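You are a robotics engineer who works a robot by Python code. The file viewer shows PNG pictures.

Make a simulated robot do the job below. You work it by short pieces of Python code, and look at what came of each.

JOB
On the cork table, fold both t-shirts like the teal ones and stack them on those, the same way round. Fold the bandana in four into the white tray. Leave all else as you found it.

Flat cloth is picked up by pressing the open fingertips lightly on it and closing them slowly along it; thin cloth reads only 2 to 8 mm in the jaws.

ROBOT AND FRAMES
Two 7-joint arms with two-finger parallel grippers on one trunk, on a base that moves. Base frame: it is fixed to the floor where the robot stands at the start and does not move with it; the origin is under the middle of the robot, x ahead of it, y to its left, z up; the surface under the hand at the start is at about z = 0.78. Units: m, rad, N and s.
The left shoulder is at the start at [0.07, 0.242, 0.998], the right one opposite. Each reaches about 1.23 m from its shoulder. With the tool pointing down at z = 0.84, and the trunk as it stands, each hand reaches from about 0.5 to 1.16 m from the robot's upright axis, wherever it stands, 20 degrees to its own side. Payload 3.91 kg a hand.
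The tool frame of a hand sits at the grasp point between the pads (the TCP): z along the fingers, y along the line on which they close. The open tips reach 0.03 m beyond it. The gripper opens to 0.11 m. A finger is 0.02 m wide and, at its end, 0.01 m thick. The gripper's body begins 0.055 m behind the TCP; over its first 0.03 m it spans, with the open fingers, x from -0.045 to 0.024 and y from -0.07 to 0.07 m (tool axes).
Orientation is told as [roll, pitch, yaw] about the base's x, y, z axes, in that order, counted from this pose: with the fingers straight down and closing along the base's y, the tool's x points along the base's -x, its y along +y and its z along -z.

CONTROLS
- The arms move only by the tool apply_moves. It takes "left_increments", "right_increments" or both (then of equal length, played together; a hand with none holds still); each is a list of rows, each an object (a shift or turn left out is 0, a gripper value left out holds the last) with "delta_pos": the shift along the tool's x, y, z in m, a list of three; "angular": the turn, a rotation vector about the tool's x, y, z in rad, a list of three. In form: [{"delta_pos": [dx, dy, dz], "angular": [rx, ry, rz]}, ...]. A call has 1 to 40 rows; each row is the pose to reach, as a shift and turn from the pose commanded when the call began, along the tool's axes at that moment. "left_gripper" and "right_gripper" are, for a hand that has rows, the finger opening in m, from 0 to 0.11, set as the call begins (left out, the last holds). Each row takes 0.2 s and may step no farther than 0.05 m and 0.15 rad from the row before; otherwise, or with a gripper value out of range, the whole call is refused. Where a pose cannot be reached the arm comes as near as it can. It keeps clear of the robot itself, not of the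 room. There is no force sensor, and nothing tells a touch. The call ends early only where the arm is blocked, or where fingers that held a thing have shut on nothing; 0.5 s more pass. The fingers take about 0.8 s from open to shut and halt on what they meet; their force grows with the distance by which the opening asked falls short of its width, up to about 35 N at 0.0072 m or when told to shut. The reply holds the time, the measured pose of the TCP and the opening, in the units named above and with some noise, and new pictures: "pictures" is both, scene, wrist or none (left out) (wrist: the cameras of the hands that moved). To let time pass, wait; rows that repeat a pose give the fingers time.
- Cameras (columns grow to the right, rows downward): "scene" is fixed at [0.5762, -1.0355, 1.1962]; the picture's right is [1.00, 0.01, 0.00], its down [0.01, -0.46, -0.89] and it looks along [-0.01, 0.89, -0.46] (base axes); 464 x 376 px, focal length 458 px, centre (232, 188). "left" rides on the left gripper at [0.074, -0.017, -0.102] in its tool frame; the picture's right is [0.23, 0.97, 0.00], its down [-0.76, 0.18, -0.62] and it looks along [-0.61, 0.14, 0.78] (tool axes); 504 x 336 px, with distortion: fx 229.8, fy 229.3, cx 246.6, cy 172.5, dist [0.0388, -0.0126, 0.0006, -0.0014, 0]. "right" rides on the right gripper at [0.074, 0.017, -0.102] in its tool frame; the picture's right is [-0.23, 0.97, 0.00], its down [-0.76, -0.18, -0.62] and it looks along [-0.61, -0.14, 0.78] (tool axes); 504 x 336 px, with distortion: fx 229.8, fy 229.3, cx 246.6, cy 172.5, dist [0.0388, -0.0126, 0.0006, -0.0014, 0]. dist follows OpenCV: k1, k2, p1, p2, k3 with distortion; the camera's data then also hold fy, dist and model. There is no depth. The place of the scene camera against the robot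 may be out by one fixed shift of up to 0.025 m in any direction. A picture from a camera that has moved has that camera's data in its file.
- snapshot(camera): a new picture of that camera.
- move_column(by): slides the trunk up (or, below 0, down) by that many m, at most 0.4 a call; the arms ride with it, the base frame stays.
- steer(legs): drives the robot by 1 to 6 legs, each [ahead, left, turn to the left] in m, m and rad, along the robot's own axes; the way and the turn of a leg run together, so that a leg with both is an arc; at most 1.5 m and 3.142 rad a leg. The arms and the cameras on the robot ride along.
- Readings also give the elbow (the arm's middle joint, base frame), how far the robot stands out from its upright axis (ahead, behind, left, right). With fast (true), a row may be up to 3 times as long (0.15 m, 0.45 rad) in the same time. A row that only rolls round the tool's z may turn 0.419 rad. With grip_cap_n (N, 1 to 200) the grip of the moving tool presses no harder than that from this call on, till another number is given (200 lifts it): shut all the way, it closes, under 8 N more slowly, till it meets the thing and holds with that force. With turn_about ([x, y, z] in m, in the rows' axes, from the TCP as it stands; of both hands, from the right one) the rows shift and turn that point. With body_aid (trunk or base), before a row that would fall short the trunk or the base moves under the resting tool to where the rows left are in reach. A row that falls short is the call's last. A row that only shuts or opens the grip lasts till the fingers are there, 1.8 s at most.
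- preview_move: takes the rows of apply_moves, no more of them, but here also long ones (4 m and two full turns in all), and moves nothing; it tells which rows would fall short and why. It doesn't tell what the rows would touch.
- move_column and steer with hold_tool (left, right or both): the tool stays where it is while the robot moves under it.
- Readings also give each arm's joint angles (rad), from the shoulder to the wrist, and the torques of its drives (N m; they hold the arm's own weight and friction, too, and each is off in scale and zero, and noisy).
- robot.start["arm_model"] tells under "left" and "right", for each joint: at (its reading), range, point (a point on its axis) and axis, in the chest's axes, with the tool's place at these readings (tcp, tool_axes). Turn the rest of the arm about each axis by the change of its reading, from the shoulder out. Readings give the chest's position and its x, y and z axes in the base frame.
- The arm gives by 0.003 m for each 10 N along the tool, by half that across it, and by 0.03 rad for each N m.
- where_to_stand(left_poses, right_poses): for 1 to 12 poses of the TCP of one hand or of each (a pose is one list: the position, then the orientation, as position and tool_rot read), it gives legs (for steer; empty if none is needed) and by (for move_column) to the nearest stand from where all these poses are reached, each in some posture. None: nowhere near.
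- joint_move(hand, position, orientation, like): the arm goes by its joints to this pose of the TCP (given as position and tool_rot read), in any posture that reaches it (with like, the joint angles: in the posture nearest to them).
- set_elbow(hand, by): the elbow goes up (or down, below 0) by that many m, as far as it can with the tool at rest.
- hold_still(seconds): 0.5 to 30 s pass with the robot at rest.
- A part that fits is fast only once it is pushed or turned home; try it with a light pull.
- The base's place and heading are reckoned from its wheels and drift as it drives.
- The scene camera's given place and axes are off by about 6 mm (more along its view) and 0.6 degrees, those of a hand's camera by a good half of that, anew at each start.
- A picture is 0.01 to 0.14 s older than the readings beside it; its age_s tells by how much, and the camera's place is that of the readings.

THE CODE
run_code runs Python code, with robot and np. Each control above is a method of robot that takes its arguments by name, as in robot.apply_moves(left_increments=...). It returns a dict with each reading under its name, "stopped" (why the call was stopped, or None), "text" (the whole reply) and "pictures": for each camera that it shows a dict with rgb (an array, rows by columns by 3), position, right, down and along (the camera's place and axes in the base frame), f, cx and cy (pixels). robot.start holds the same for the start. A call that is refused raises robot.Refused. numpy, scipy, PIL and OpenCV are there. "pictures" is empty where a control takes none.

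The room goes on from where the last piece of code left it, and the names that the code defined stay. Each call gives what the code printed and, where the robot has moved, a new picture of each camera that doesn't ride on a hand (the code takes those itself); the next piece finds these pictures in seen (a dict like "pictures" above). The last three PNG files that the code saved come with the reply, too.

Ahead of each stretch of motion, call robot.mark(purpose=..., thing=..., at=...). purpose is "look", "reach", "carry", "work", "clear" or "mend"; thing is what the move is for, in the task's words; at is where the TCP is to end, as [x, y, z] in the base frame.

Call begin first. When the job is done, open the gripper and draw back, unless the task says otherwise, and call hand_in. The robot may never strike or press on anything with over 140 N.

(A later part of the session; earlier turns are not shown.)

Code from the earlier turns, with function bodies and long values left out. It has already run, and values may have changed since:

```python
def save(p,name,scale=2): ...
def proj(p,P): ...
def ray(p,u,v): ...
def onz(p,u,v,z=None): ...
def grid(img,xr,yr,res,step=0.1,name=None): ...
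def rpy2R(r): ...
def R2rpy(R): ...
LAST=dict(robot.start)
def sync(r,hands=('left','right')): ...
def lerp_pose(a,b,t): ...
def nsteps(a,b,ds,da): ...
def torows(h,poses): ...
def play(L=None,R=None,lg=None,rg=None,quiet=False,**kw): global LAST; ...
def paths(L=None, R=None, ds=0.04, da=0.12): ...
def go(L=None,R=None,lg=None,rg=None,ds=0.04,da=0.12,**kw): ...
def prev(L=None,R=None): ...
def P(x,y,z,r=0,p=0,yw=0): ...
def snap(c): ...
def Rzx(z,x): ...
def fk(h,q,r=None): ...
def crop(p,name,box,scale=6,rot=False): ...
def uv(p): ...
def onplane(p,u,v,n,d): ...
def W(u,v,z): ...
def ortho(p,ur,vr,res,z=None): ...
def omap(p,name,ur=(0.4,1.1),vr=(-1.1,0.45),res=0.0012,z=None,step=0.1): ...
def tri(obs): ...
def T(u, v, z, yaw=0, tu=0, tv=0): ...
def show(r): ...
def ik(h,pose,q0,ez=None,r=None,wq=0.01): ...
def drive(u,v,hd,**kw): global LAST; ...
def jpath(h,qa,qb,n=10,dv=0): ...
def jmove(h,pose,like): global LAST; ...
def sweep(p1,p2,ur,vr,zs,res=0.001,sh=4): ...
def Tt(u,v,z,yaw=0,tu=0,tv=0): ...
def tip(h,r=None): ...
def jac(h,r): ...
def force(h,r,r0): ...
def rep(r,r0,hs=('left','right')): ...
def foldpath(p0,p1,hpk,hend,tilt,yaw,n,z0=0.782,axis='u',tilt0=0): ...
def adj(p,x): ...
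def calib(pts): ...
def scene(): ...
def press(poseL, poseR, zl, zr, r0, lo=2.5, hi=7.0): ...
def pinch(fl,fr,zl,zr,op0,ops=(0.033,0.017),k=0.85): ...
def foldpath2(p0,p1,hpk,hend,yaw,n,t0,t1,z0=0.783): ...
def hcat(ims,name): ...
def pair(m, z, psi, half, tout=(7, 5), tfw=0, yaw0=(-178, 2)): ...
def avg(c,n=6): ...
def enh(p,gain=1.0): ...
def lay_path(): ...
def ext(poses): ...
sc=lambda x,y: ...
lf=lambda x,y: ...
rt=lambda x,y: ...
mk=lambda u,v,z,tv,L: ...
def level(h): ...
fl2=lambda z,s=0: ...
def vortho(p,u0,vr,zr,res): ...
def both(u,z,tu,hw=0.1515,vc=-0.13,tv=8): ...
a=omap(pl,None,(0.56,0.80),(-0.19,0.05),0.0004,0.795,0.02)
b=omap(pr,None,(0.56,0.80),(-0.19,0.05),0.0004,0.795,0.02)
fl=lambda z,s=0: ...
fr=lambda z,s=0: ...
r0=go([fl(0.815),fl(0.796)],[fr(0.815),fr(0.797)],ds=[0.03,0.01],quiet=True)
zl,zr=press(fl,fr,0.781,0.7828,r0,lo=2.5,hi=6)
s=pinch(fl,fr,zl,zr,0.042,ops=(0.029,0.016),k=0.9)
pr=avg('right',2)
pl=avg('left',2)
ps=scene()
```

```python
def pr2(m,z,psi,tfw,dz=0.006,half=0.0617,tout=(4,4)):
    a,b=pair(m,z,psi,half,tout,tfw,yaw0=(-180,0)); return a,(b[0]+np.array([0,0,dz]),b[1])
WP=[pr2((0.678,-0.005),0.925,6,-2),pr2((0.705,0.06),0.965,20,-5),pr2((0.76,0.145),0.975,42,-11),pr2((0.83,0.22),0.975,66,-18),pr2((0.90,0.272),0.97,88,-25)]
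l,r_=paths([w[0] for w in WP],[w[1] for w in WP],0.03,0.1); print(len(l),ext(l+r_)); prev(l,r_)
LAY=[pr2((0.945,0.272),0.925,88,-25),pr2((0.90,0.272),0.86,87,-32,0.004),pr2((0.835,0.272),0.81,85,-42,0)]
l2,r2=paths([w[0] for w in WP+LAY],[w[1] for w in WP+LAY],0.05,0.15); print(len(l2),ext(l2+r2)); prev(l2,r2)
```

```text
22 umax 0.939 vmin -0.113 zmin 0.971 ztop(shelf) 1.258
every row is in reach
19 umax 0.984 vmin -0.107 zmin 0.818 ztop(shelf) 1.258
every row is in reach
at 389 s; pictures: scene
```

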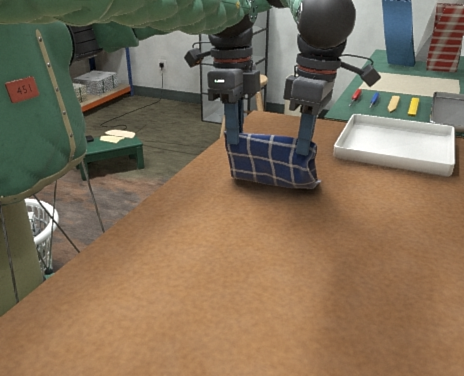

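```python
r=play(l,r_)
pr=avg('right',3); pl=avg('left',3); ps=scene()
save(pl,'l.png'); save(pr,'r.png'); crop(ps,'s.png',(280,0,464,200),5)
```

```text
t 394.7 stopped None
  left uvz [0.8897 0.3356 0.9959] cmd [0.8896 0.3361 0.9971] open 0.0028 elbow [0.38 0.62 1.12] q [ 1.94  0.9  -1.76  1.61  1.6  -1.26 -0.97]
  right uvz [0.8858 0.2086 1.0023] cmd [0.8851 0.2088 1.0031] open 0.0035 elbow [ 0.59 -0.26  1.18] q [ 1.94  0.08 -1.74  1.29  1.55 -1.34 -0.22]
at 395 s; pictures: scene, l.png, r.png, s.png
```

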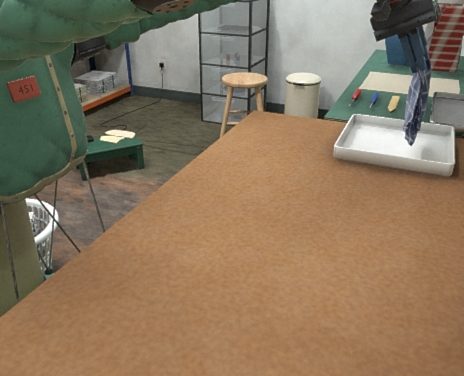

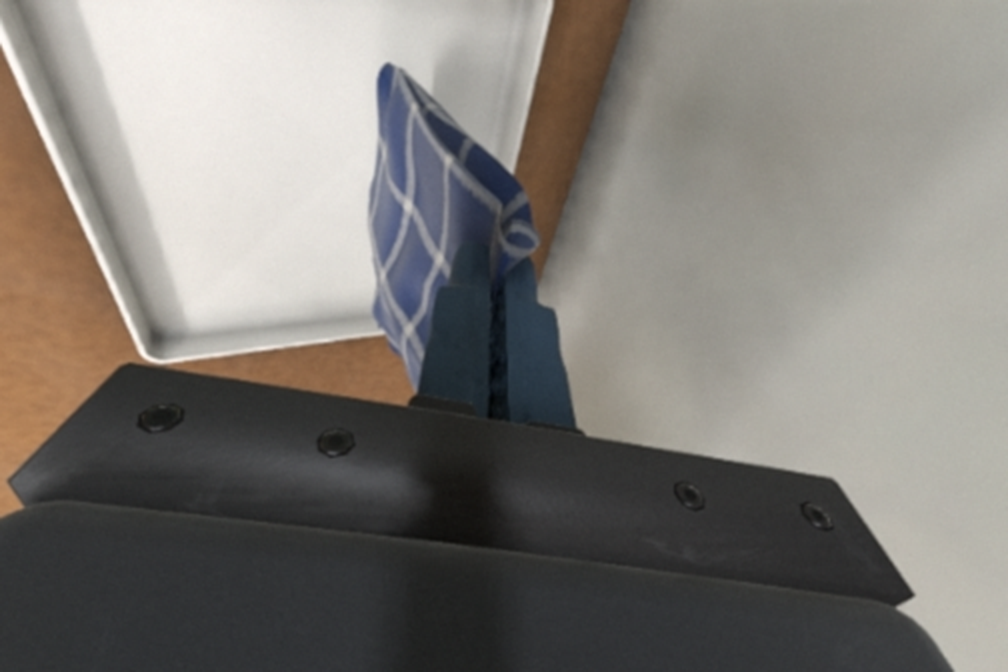

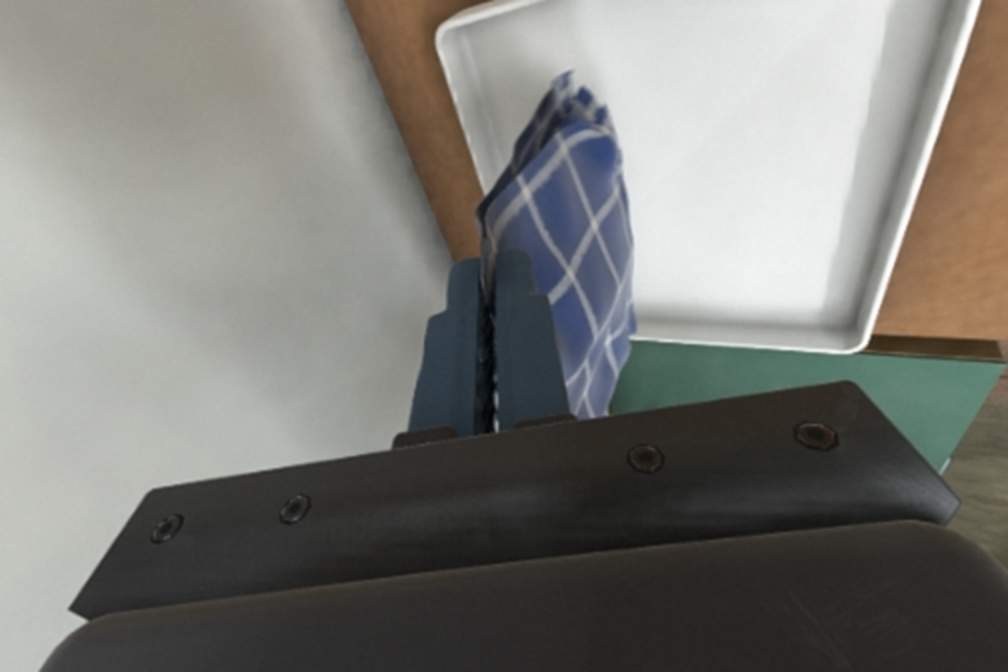

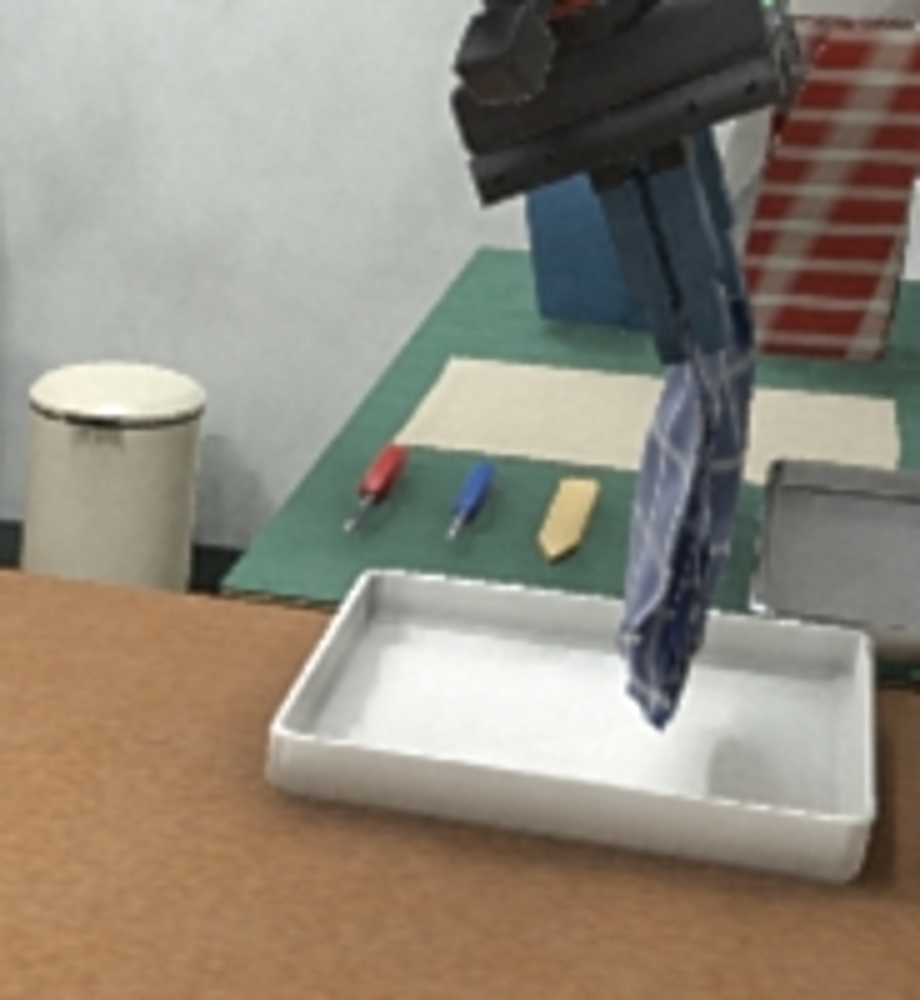

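```python
def t3(o):
    x,e=tri(o); return uv(x).round(4),np.round(e,1).tolist()
print('NR',t3([(pl,75,179),(ps,280+277/5,730/5)]))
print('NL',t3([(pr,431,175),(ps,280+368/5,573/5)]))
print('FR',t3([(pr,220,15),(ps,280+868/5,818/5)]))
print('cloth R',t3([(pr,285,35),(ps,280+660/5,728/5)]))
for z in (0.83,0.84,0.85): print('cloth L',z,uv(onz(pl,194,31.5,z)).round(4),'R',uv(onz(pr,285,35,z)).round(4))
a=omap(pl,None,(0.73,1.03),(0.12,0.43),0.0005,0.813,0.02)
b=omap(pr,None,(0.73,1.03),(0.12,0.43),0.0005,0.813,0.02)
hcat([a,b],'m.png'); print(tip('left'),tip('right'))
```

```text
NR (array([0.7563, 0.1702, 0.8094]), [[-3.3, 1.1], [1.5, 0.6]])
NL (array([0.7601, 0.3962, 0.812 ]), [[4.1, 0.3], [1.5, 0.3]])
FR (array([0.9873, 0.1615, 0.8119]), [[0.8, -0.5], [0.5, -0.2]])
cloth R (array([0.909 , 0.1919, 0.8275]), [[3.9, -2.0], [2.0, -0.5]])
cloth L 0.83 [0.9044 0.3568 0.83  ] R [0.9123 0.1922 0.83  ]
cloth L 0.84 [0.9017 0.3593 0.84  ] R [0.9088 0.1897 0.84  ]
cloth L 0.85 [0.8989 0.3619 0.85  ] R [0.9052 0.1873 0.85  ]
[0.90230906 0.33309821 0.96879701] [0.89849284 0.21015348 0.97516468]
at 395 s; pictures: m.png
```

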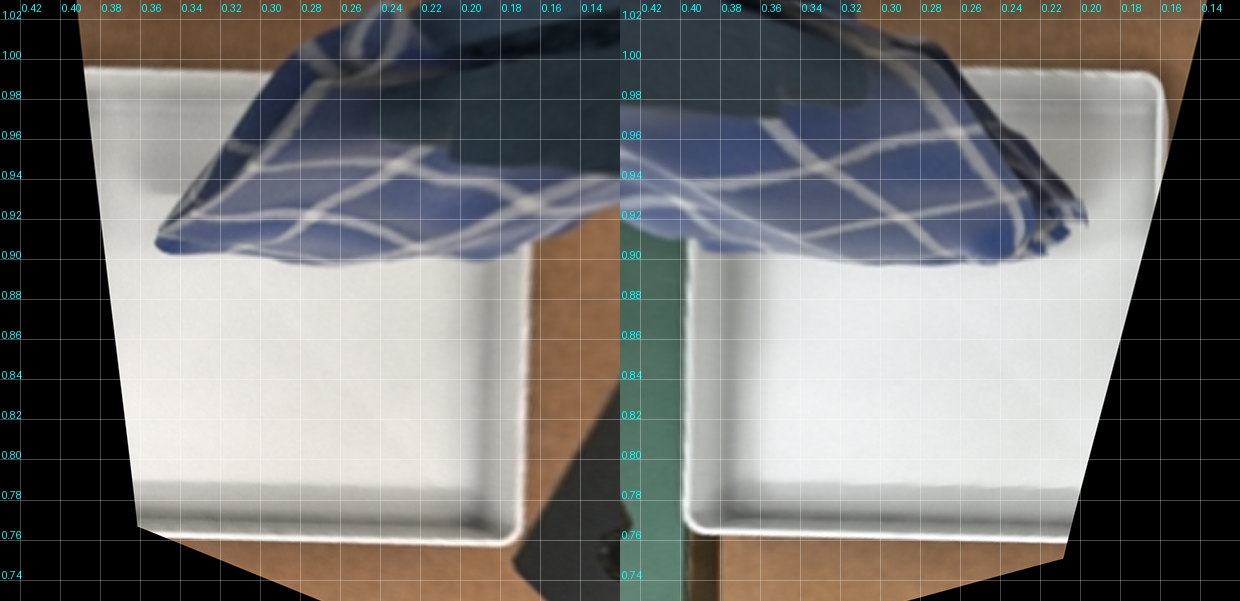

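```python
robot.mark(purpose='carry',thing='folded bandana into the white tray',at=list(Tt(0.826,0.217,0.808,85,42,4)[0]))
vm=0.278
LAY=[pr2((0.945,vm),0.955,88,-25),pr2((0.962,vm),0.938,88,-25),pr2((0.961,vm),0.925,88,-25),pr2((0.942,vm),0.916,88,-27),pr2((0.917,vm),0.903,87.5,-29),pr2((0.892,vm),0.884,87,-32,0.005),
     pr2((0.867,vm),0.859,86.5,-35,0.004),pr2((0.845,vm),0.832,86,-38,0.002),pr2((0.829,vm),0.809,85.5,-40,0.001)]
l,r_=paths([w[0] for w in LAY],[w[1] for w in LAY],[0.025,0.015,0.01]+[0.017]*6,0.1); print(len(l),ext(l+r_)); prev(l,r_)
r=play(l,r_)
pr=avg('right',3); pl=avg('left',3); ps=scene()
save(pl,'l.png'); save(pr,'r.png'); crop(ps,'s.png',(280,40,464,200),5)
```

```text
21 umax 1.001 vmin 0.079 zmin 0.822 ztop(shelf) 1.229
every row is in reach
t 400.3 stopped None
  left uvz [0.8148 0.3424 0.8304] cmd [0.8148 0.3429 0.8319] open 0.0028 elbow [0.31 0.68 1.04] q [ 1.77  1.1  -1.84  1.95  1.12 -0.91 -0.7 ]
  right uvz [0.805  0.2162 0.8318] cmd [0.8048 0.2161 0.8329] open 0.0035 elbow [ 0.6  -0.26  1.15] q [ 1.88  0.07 -1.95  1.63  1.12 -1.24  0.3 ]
at 401 s; pictures: scene, l.png, r.png, s.png
```

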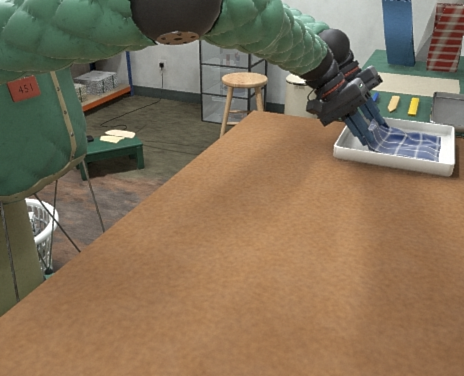

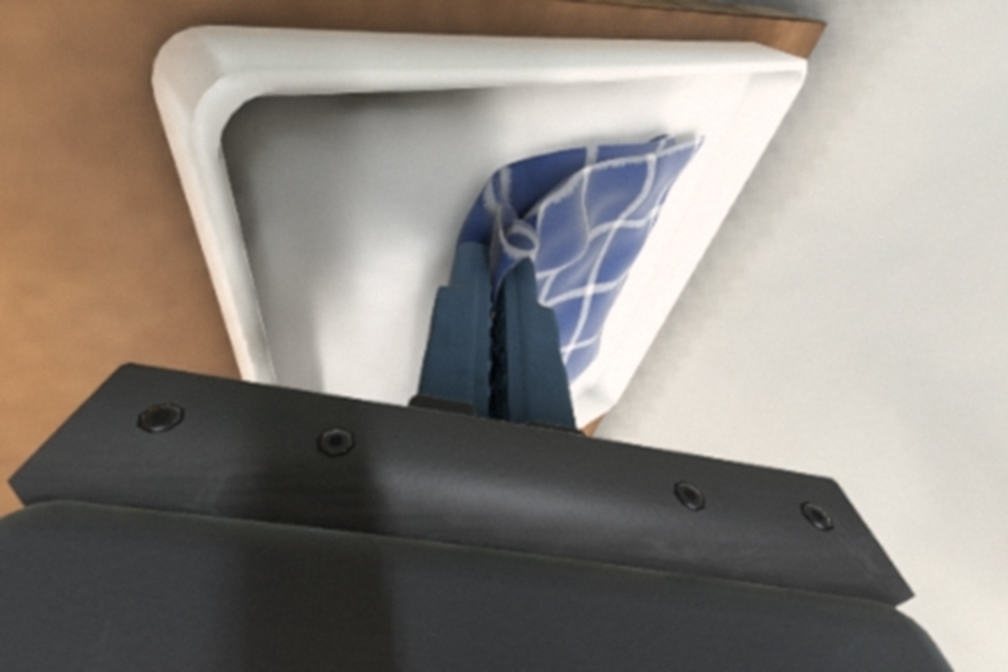

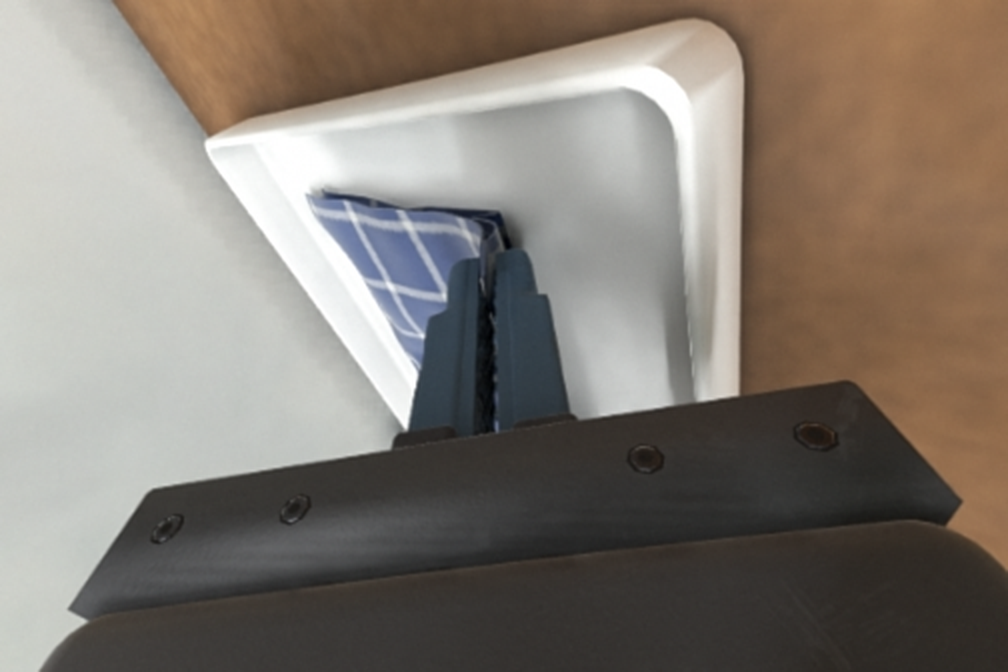

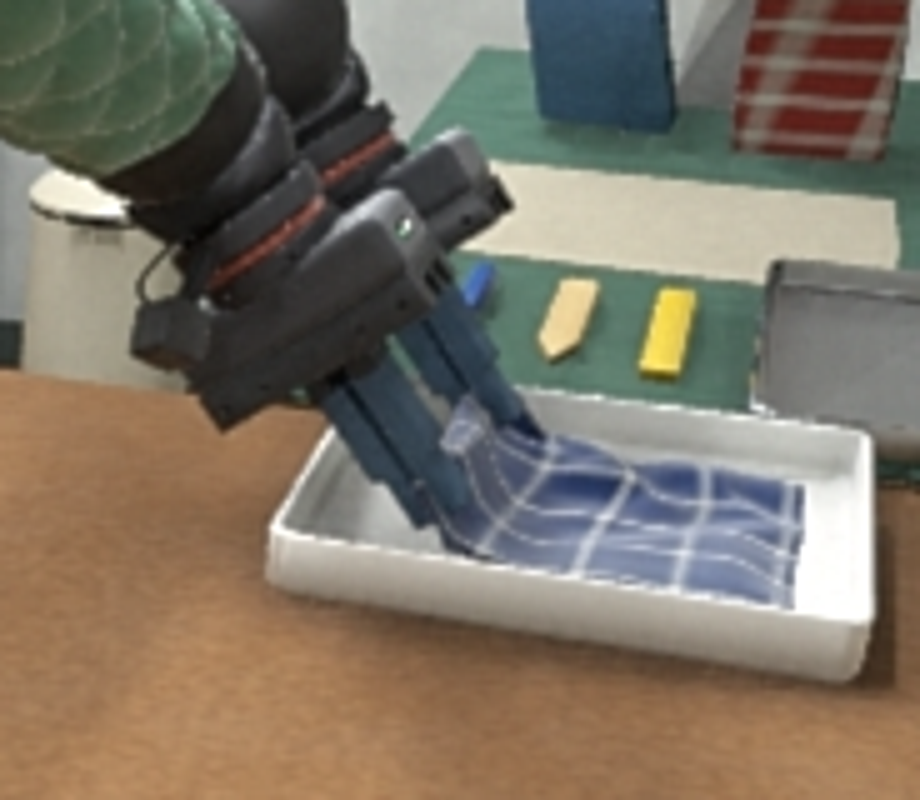

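```python
print('far-left',uv(onz(pl,351,68,0.787)).round(4),'far-right',uv(onz(pr,154,98,0.787)).round(4), 'scene',uv(onz(ps,280+803/5,40+488/5,0.787)).round(4),uv(onz(ps,280+793/5,40+607/5,0.787)).round(4))
a=omap(pl,None,(0.73,1.03),(0.12,0.43),0.0005,0.787,0.02)
b=omap(pr,None,(0.73,1.03),(0.12,0.43),0.0005,0.787,0.02)
hcat([a,b],'m.png'); print(tip('left'),tip('right'))
```

```text
far-left [0.9768 0.3587 0.787 ] far-right [0.972  0.1998 0.787 ] scene [0.9671 0.3756 0.787 ] [0.9634 0.2229 0.787 ]
[0.83385045 0.33915982 0.80747044] [0.82436056 0.21660242 0.80889911]
at 401 s; pictures: m.png
```

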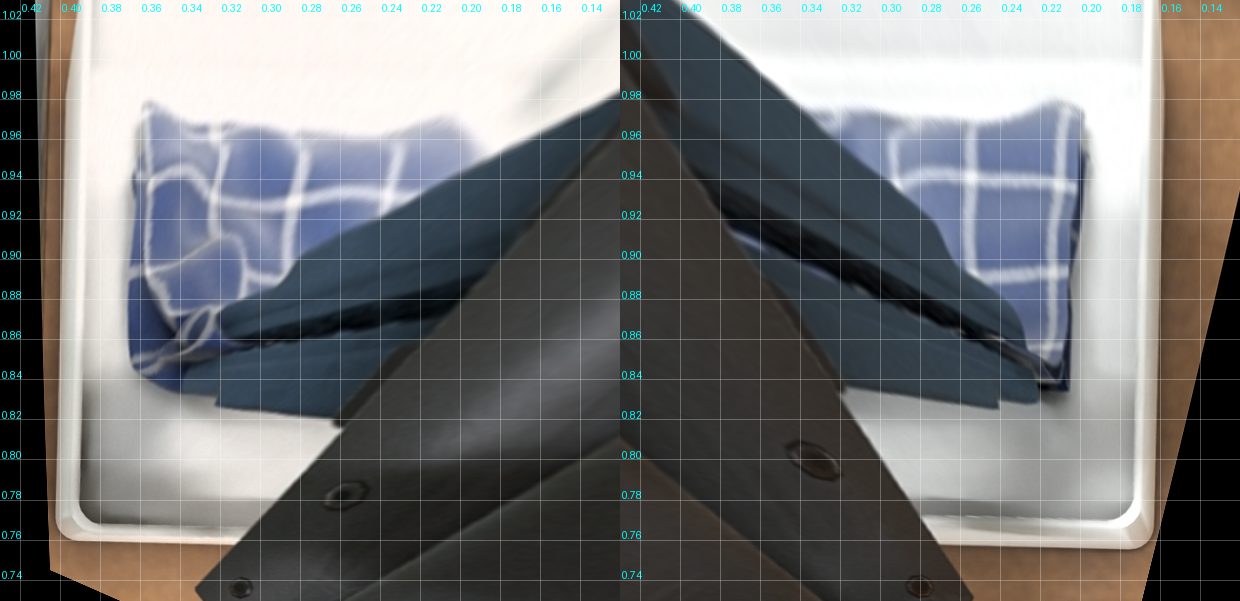

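```python
robot.mark(purpose='clear',thing='folded bandana in the white tray',at=list(Tt(0.80,0.21,0.90,88,15,4)[0]))
REL=[pr2((0.8275,vm),0.8095,85.5,-39,0.001),pr2((0.816,vm),0.812,86,-33,0.001),pr2((0.802,vm),0.826,87,-25,0),pr2((0.795,vm),0.86,88,-19,0,0.064),pr2((0.80,vm),0.90,89,-15,0,0.068)]
l,r_=paths([w[0] for w in REL],[w[1] for w in REL],[0.001,0.008,0.012,0.02,0.03],0.1); print(len(l),ext(l+r_)); prev(l,r_)
r=play(l,r_,lg=0.022,rg=0.022)
pr=avg('right',3); pl=avg('left',3); ps=scene()
save(pl,'l.png'); save(pr,'r.png'); crop(ps,'s.png',(320,90,464,190),7)
```

```text
10 umax 0.856 vmin 0.075 zmin 0.824 ztop(shelf) 1.174
every row is in reach
t 403.6 stopped None
  left uvz [0.7934 0.3479 0.9277] cmd [0.7935 0.3482 0.9289] open 0.0217 elbow [0.33 0.66 1.1 ] q [ 1.94  1.02 -1.82  1.8   1.65 -1.34 -0.89]
  right uvz [0.7908 0.2082 0.9279] cmd [0.791  0.2081 0.9289] open 0.0224 elbow [ 0.6  -0.29  1.16] q [ 1.88  0.13 -1.73  1.5   1.62 -1.36 -0.1 ]
at 404 s; pictures: scene, l.png, r.png, s.png
```

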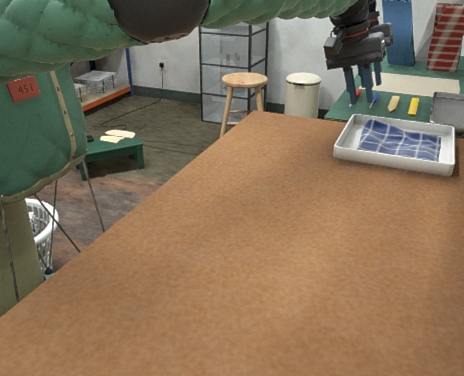

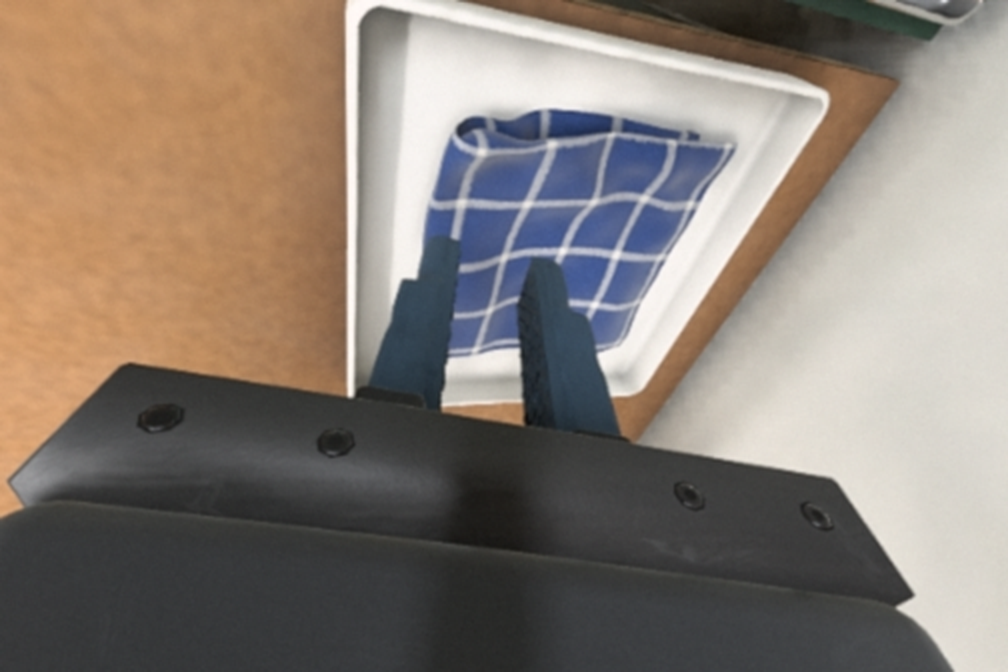

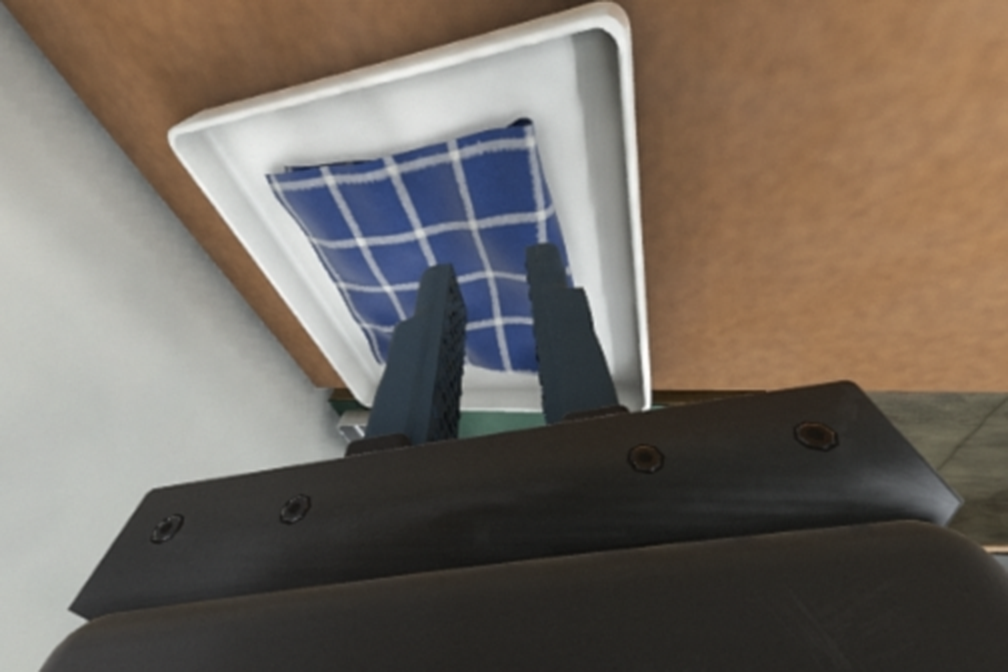

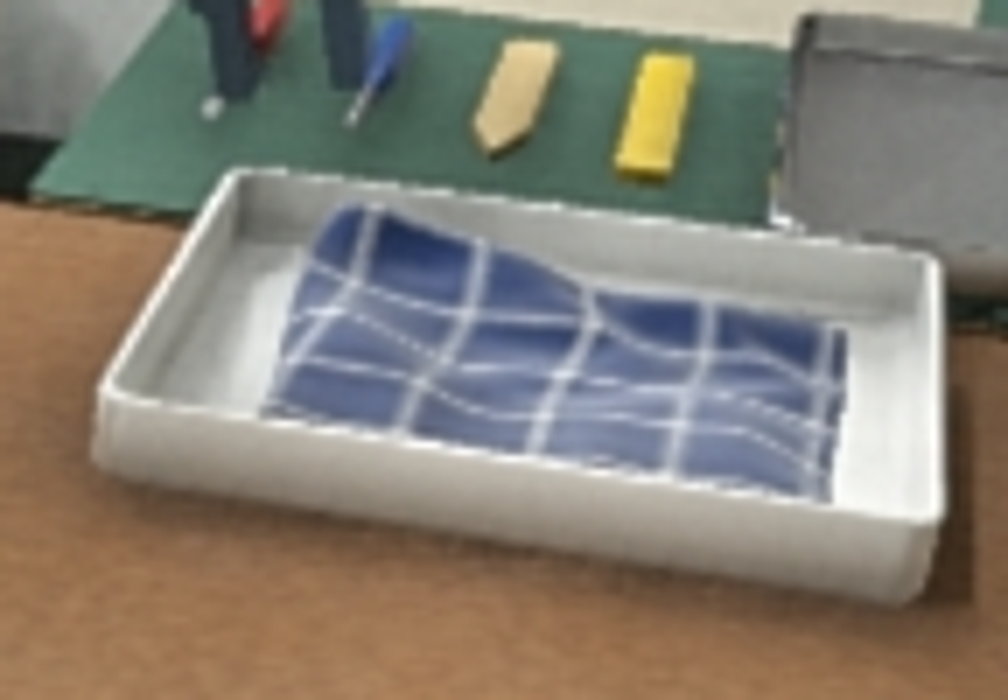

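```python
print('corner',t3([(pl,241.5,76),(ps,320+375/7,90+211/7)]))
print('2nd',t3([(pl,276,72),(ps,320+481/7,90+243/7)]))
print('3rd',t3([(pl,306,68),(ps,320+590/7,90+293/7)]))
print('x11',t3([(pl,230.5,102.5),(ps,320+356/7,90+283/7)]))
print('x21',t3([(pl,264,103),(ps,320+468/7,90+320/7)]))
a=omap(pl,None,(0.73,1.03),(0.12,0.43),0.0005,0.795,0.02)
b=omap(pr,None,(0.73,1.03),(0.12,0.43),0.0005,0.795,0.02)
hcat([a,b],'m.png'); crop(pl,'l.png',(200,40,380,190),6); crop(pr,'r.png',(120,45,300,195),6)
```

```text
corner (array([0.8124, 0.3538, 0.8185]), [[-2.9, -0.1], [1.0, -0.2]])
2nd (array([0.8481, 0.3575, 0.8104]), [[-2.1, -0.1], [0.8, -0.2]])
3rd (array([0.8859, 0.3596, 0.7968]), [[-1.9, -0.2], [0.8, -0.3]])
x11 (array([0.8113, 0.3202, 0.8031]), [[-1.6, -0.0], [0.7, -0.1]])
x21 (array([0.85  , 0.3185, 0.7961]), [[-2.2, -0.2], [1.0, -0.3]])
at 404 s; pictures: m.png, l.png, r.png
```

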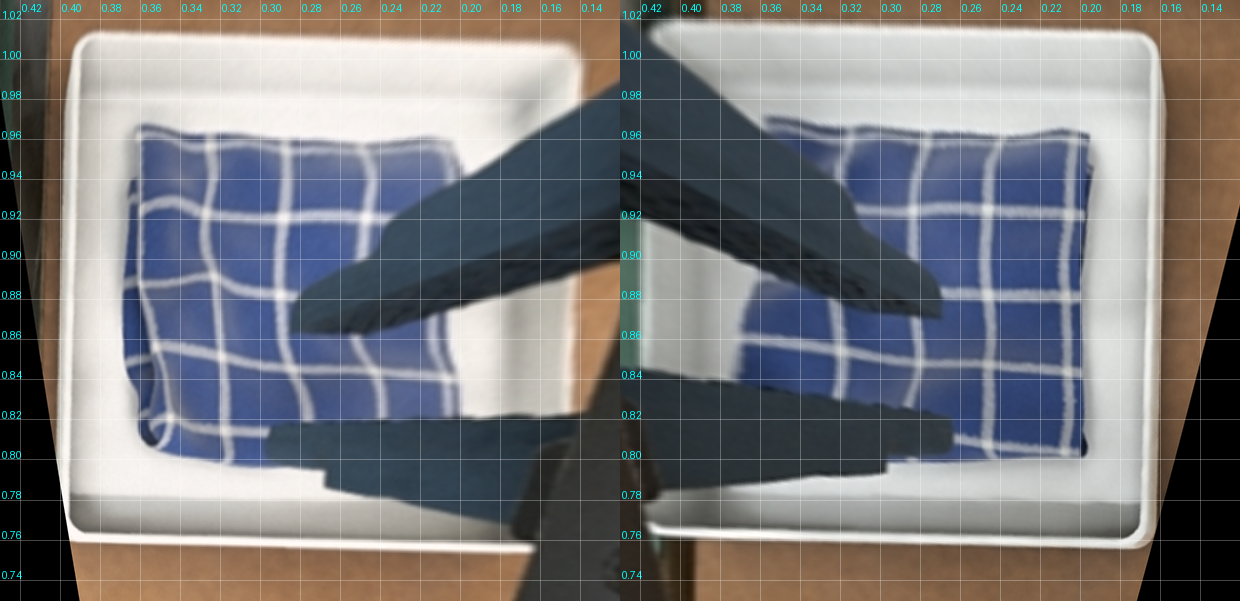

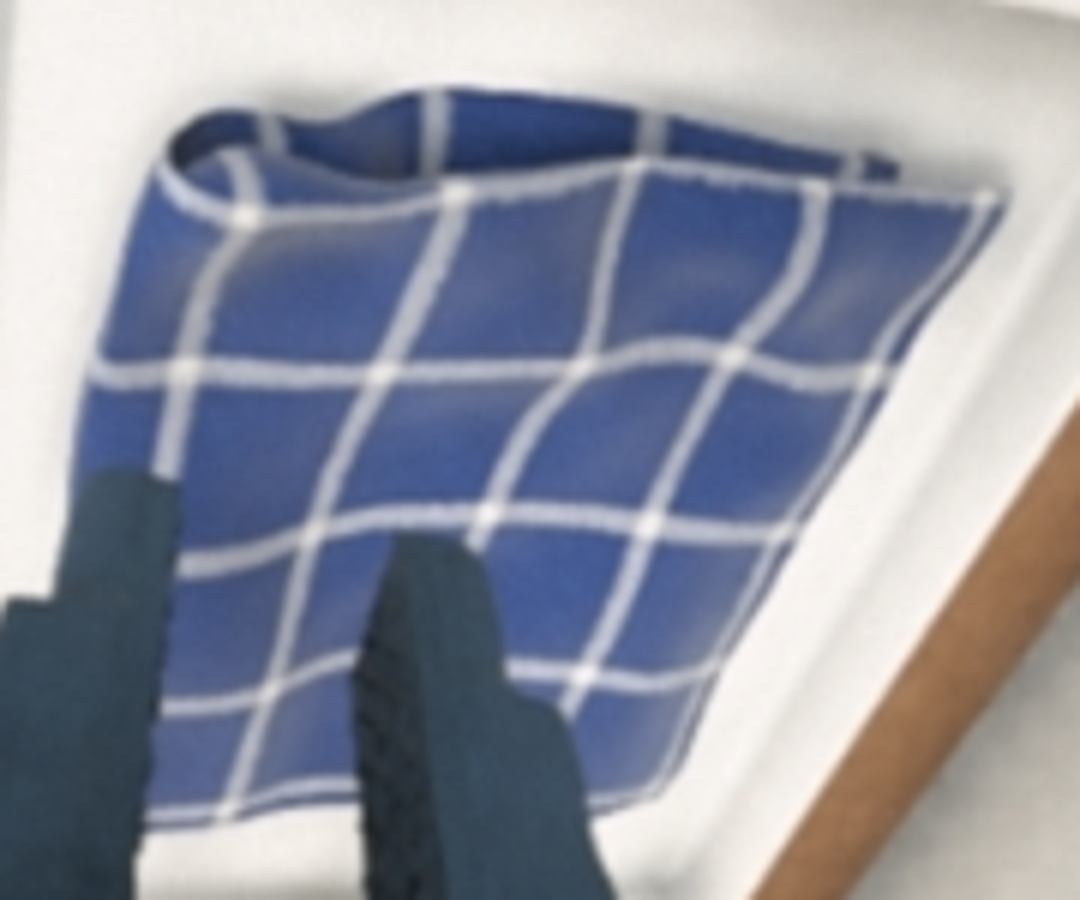

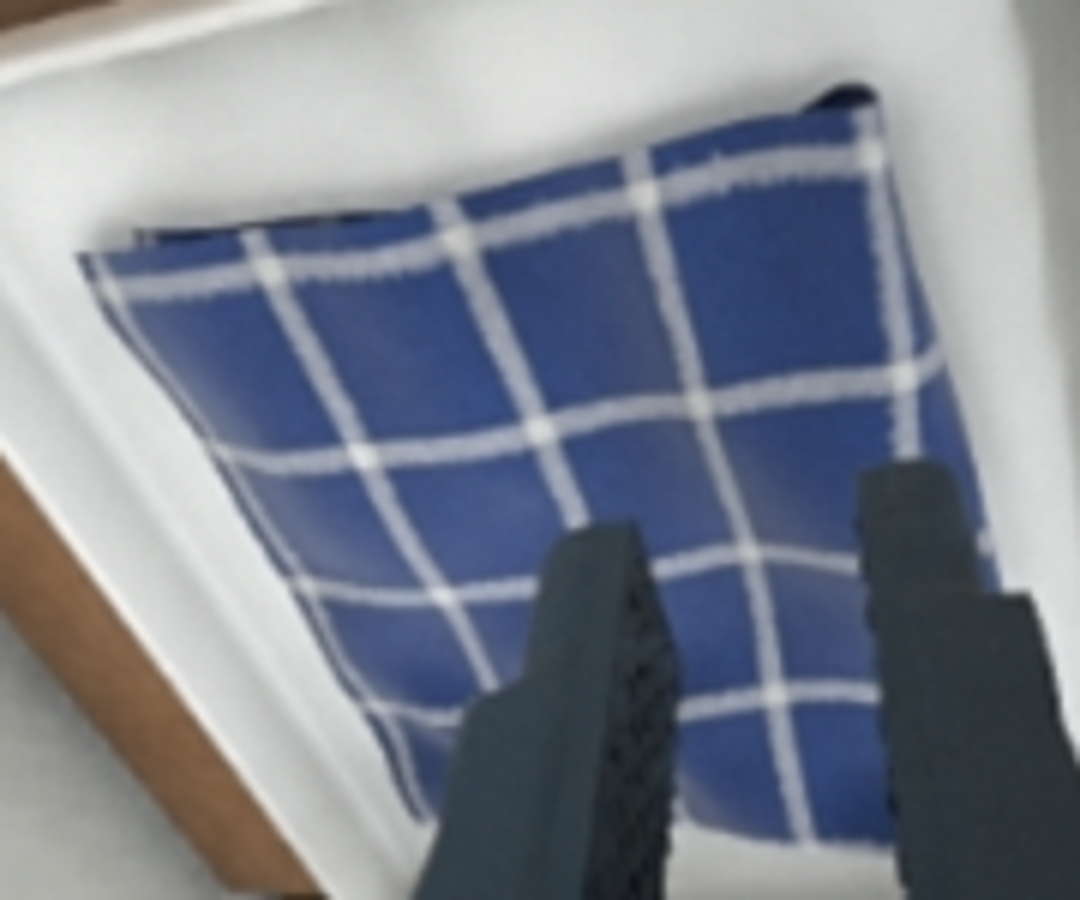

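```python
robot.mark(purpose='work',thing='folded bandana: pat the puffed corner flat',at=list(Tt(0.824,0.348,0.788,-90)[0]))
Lw=[Tt(0.822,0.348,0.84,-90,4,-1),Tt(0.824,0.348,0.80,-90,0,0)]
Rw=[Tt(0.745,0.12,0.92,85,10,2),Tt(0.68,0.02,0.935,80,5,0)]
l,r_=paths(Lw,Rw,[0.03,0.025],0.1); print(len(l),ext(l+r_)); prev(l,r_)
r0=play(l,r_,quiet=True)
r=go([Tt(0.824,0.348,0.7875,-90,0,0)],None,ds=0.005,quiet=True); rep(r,r0,['left'])
pl=avg('left',2); ps=scene(); save(pl,'l.png'); crop(ps,'s.png',(320,90,464,190),7)
```

```text
9 umax 0.902 vmin -0.110 zmin 0.885 ztop(shelf) 1.216
every row is in reach
left tip [0.8243 0.3479 0.7877] lag [ 0.3 -0.1  0.2] F [-0.2  0.3  4.1] open 0.0217 [36.7 -5.4 12.  -3.5]
at 407 s; pictures: scene, l.png, s.png
```

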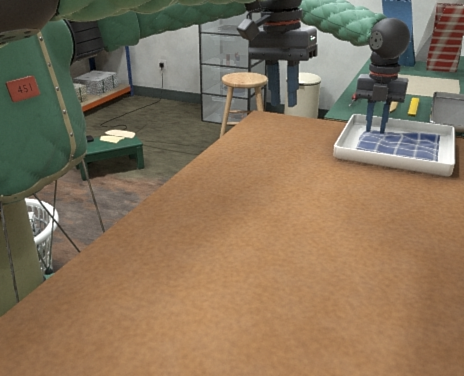

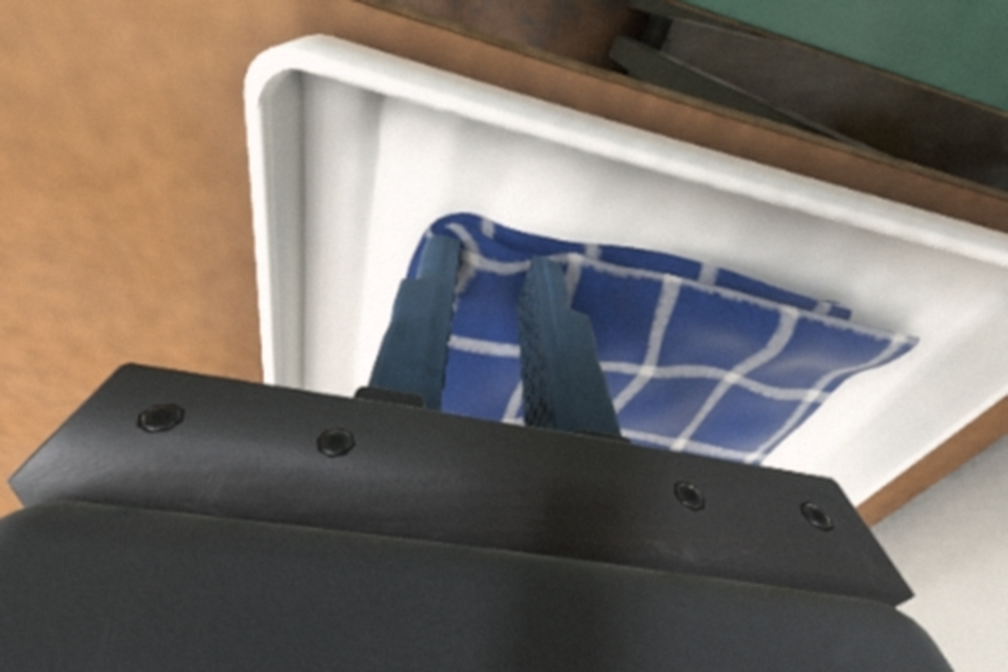

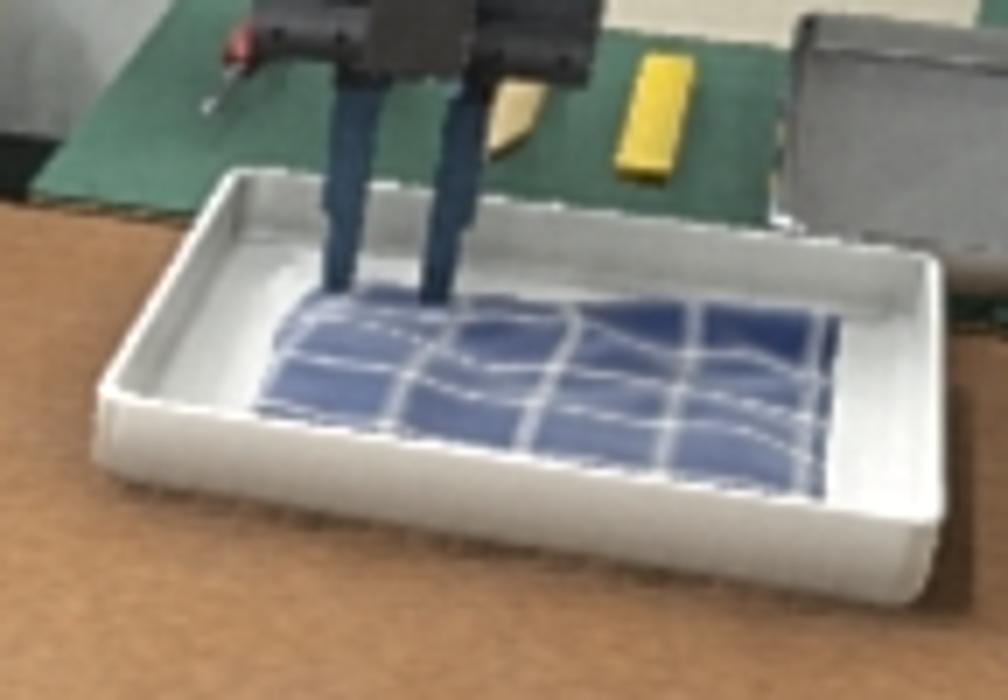

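```python
robot.mark(purpose='clear',thing='folded bandana in the white tray',at=list(Tt(0.77,0.335,0.93,-90,15,0)[0]))
r=go([Tt(0.824,0.348,0.83,-90,0,0),Tt(0.775,0.335,0.93,-90,15,0)],None,ds=[0.015,0.035])
pl=avg('left',3); ps=scene(); save(pl,'l.png'); crop(ps,'s.png',(320,90,464,190),7)
omap(pl,'m.png',(0.73,1.03),(0.12,0.43),0.0004,0.792,0.02)
```

```text
t 409.3 stopped None
  left uvz [0.7665 0.3341 0.958 ] cmd [0.7672 0.335  0.959 ] open 0.0217 elbow [0.33 0.66 1.12] q [ 2.    1.01 -1.83  1.87  1.62 -1.42 -0.77]
  right uvz [0.6779 0.0198 0.9635] cmd [0.6774 0.02   0.9649] open 0.0224 elbow [ 0.55 -0.47  1.18] q [ 1.97  0.48 -1.71  1.91  1.82 -1.48  0.05]
at 409 s; pictures: scene, l.png, s.png, m.png
```

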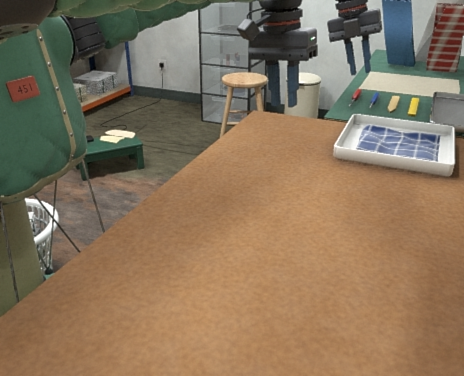

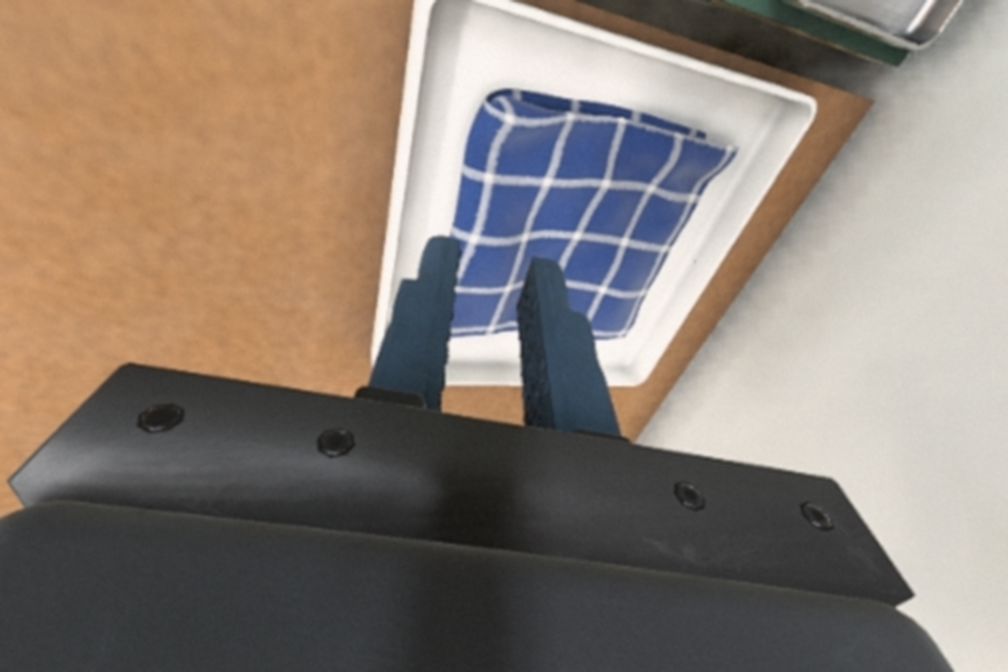

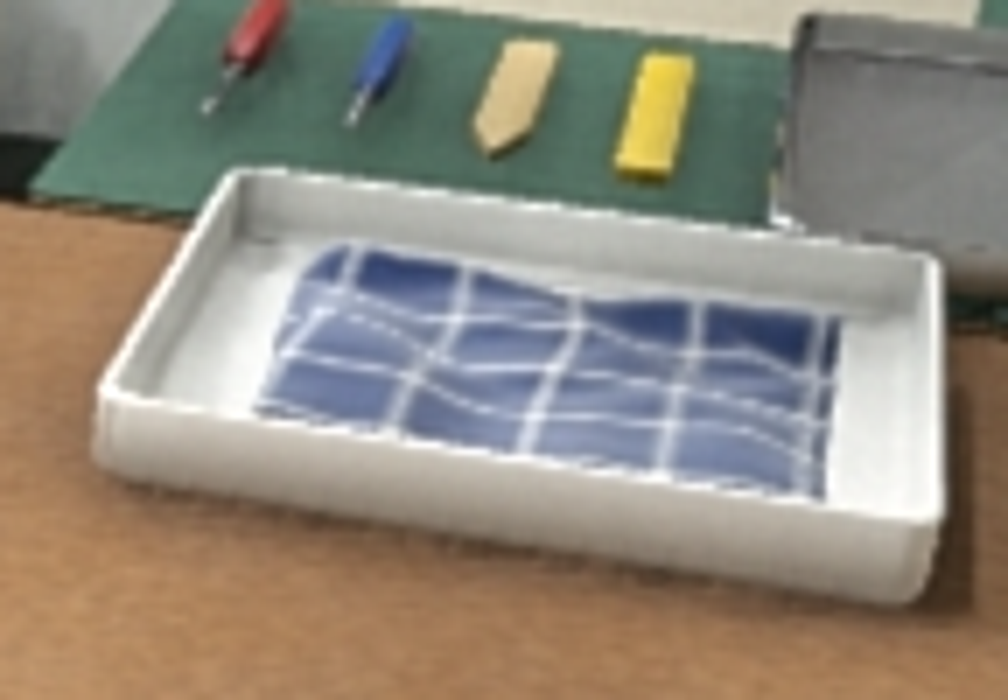

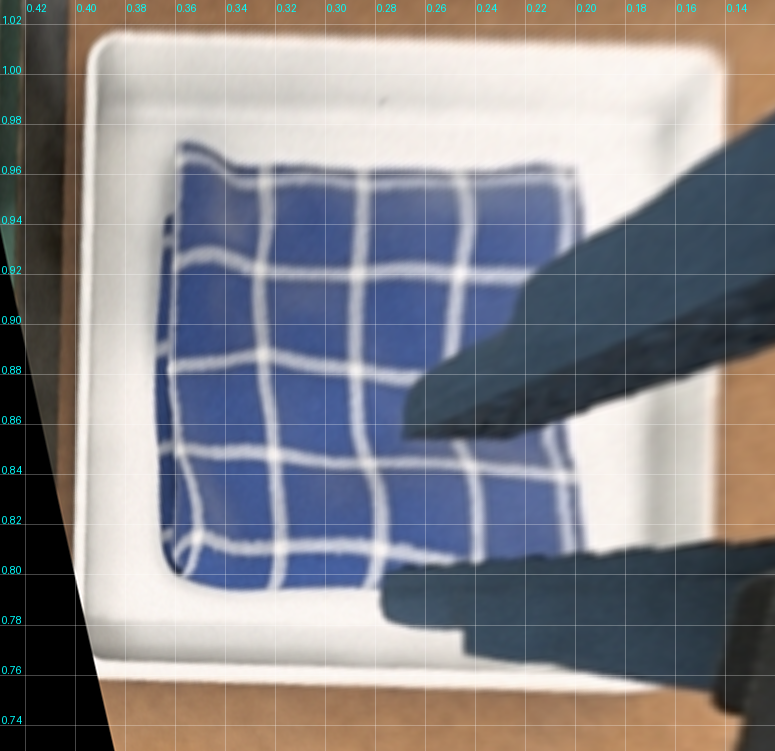

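```python
robot.mark(purpose='clear',thing='hands away from the tray and table',at=list(Tt(0.60,0.24,0.97,-90)[0]))
l,r_=paths([Tt(0.60,0.24,0.97,-90,3,-12)],[Tt(0.59,-0.16,0.97,80,0,0)],0.035,0.1); print(ext(l+r_)); prev(l,r_)
r=play(l,r_,lg=0.08,rg=0.08)
pl=avg('left',3); pr=avg('right',3); ps=scene(); save(pl,'l.png'); save(pr,'r.png'); save(ps,'s.png')
```

```text
umax 0.803 vmin -0.290 zmin 1.001 ztop(shelf) 1.228
every row is in reach
t 411.1 stopped None
  left uvz [0.5988 0.246  0.9979] cmd [0.5984 0.2462 0.9993] open 0.0798 elbow [0.28 0.68 1.12] q [ 2.07  1.1  -1.74  2.15  1.97 -1.47 -0.58]
  right uvz [ 0.5911 -0.1603  0.998 ] cmd [ 0.59 -0.16  1.  ] open 0.0801 elbow [ 0.45 -0.64  1.17] q [ 2.04  0.85 -1.68  2.18  1.95 -1.59 -0.03]
at 411 s; pictures: scene, l.png, r.png, s.png
```

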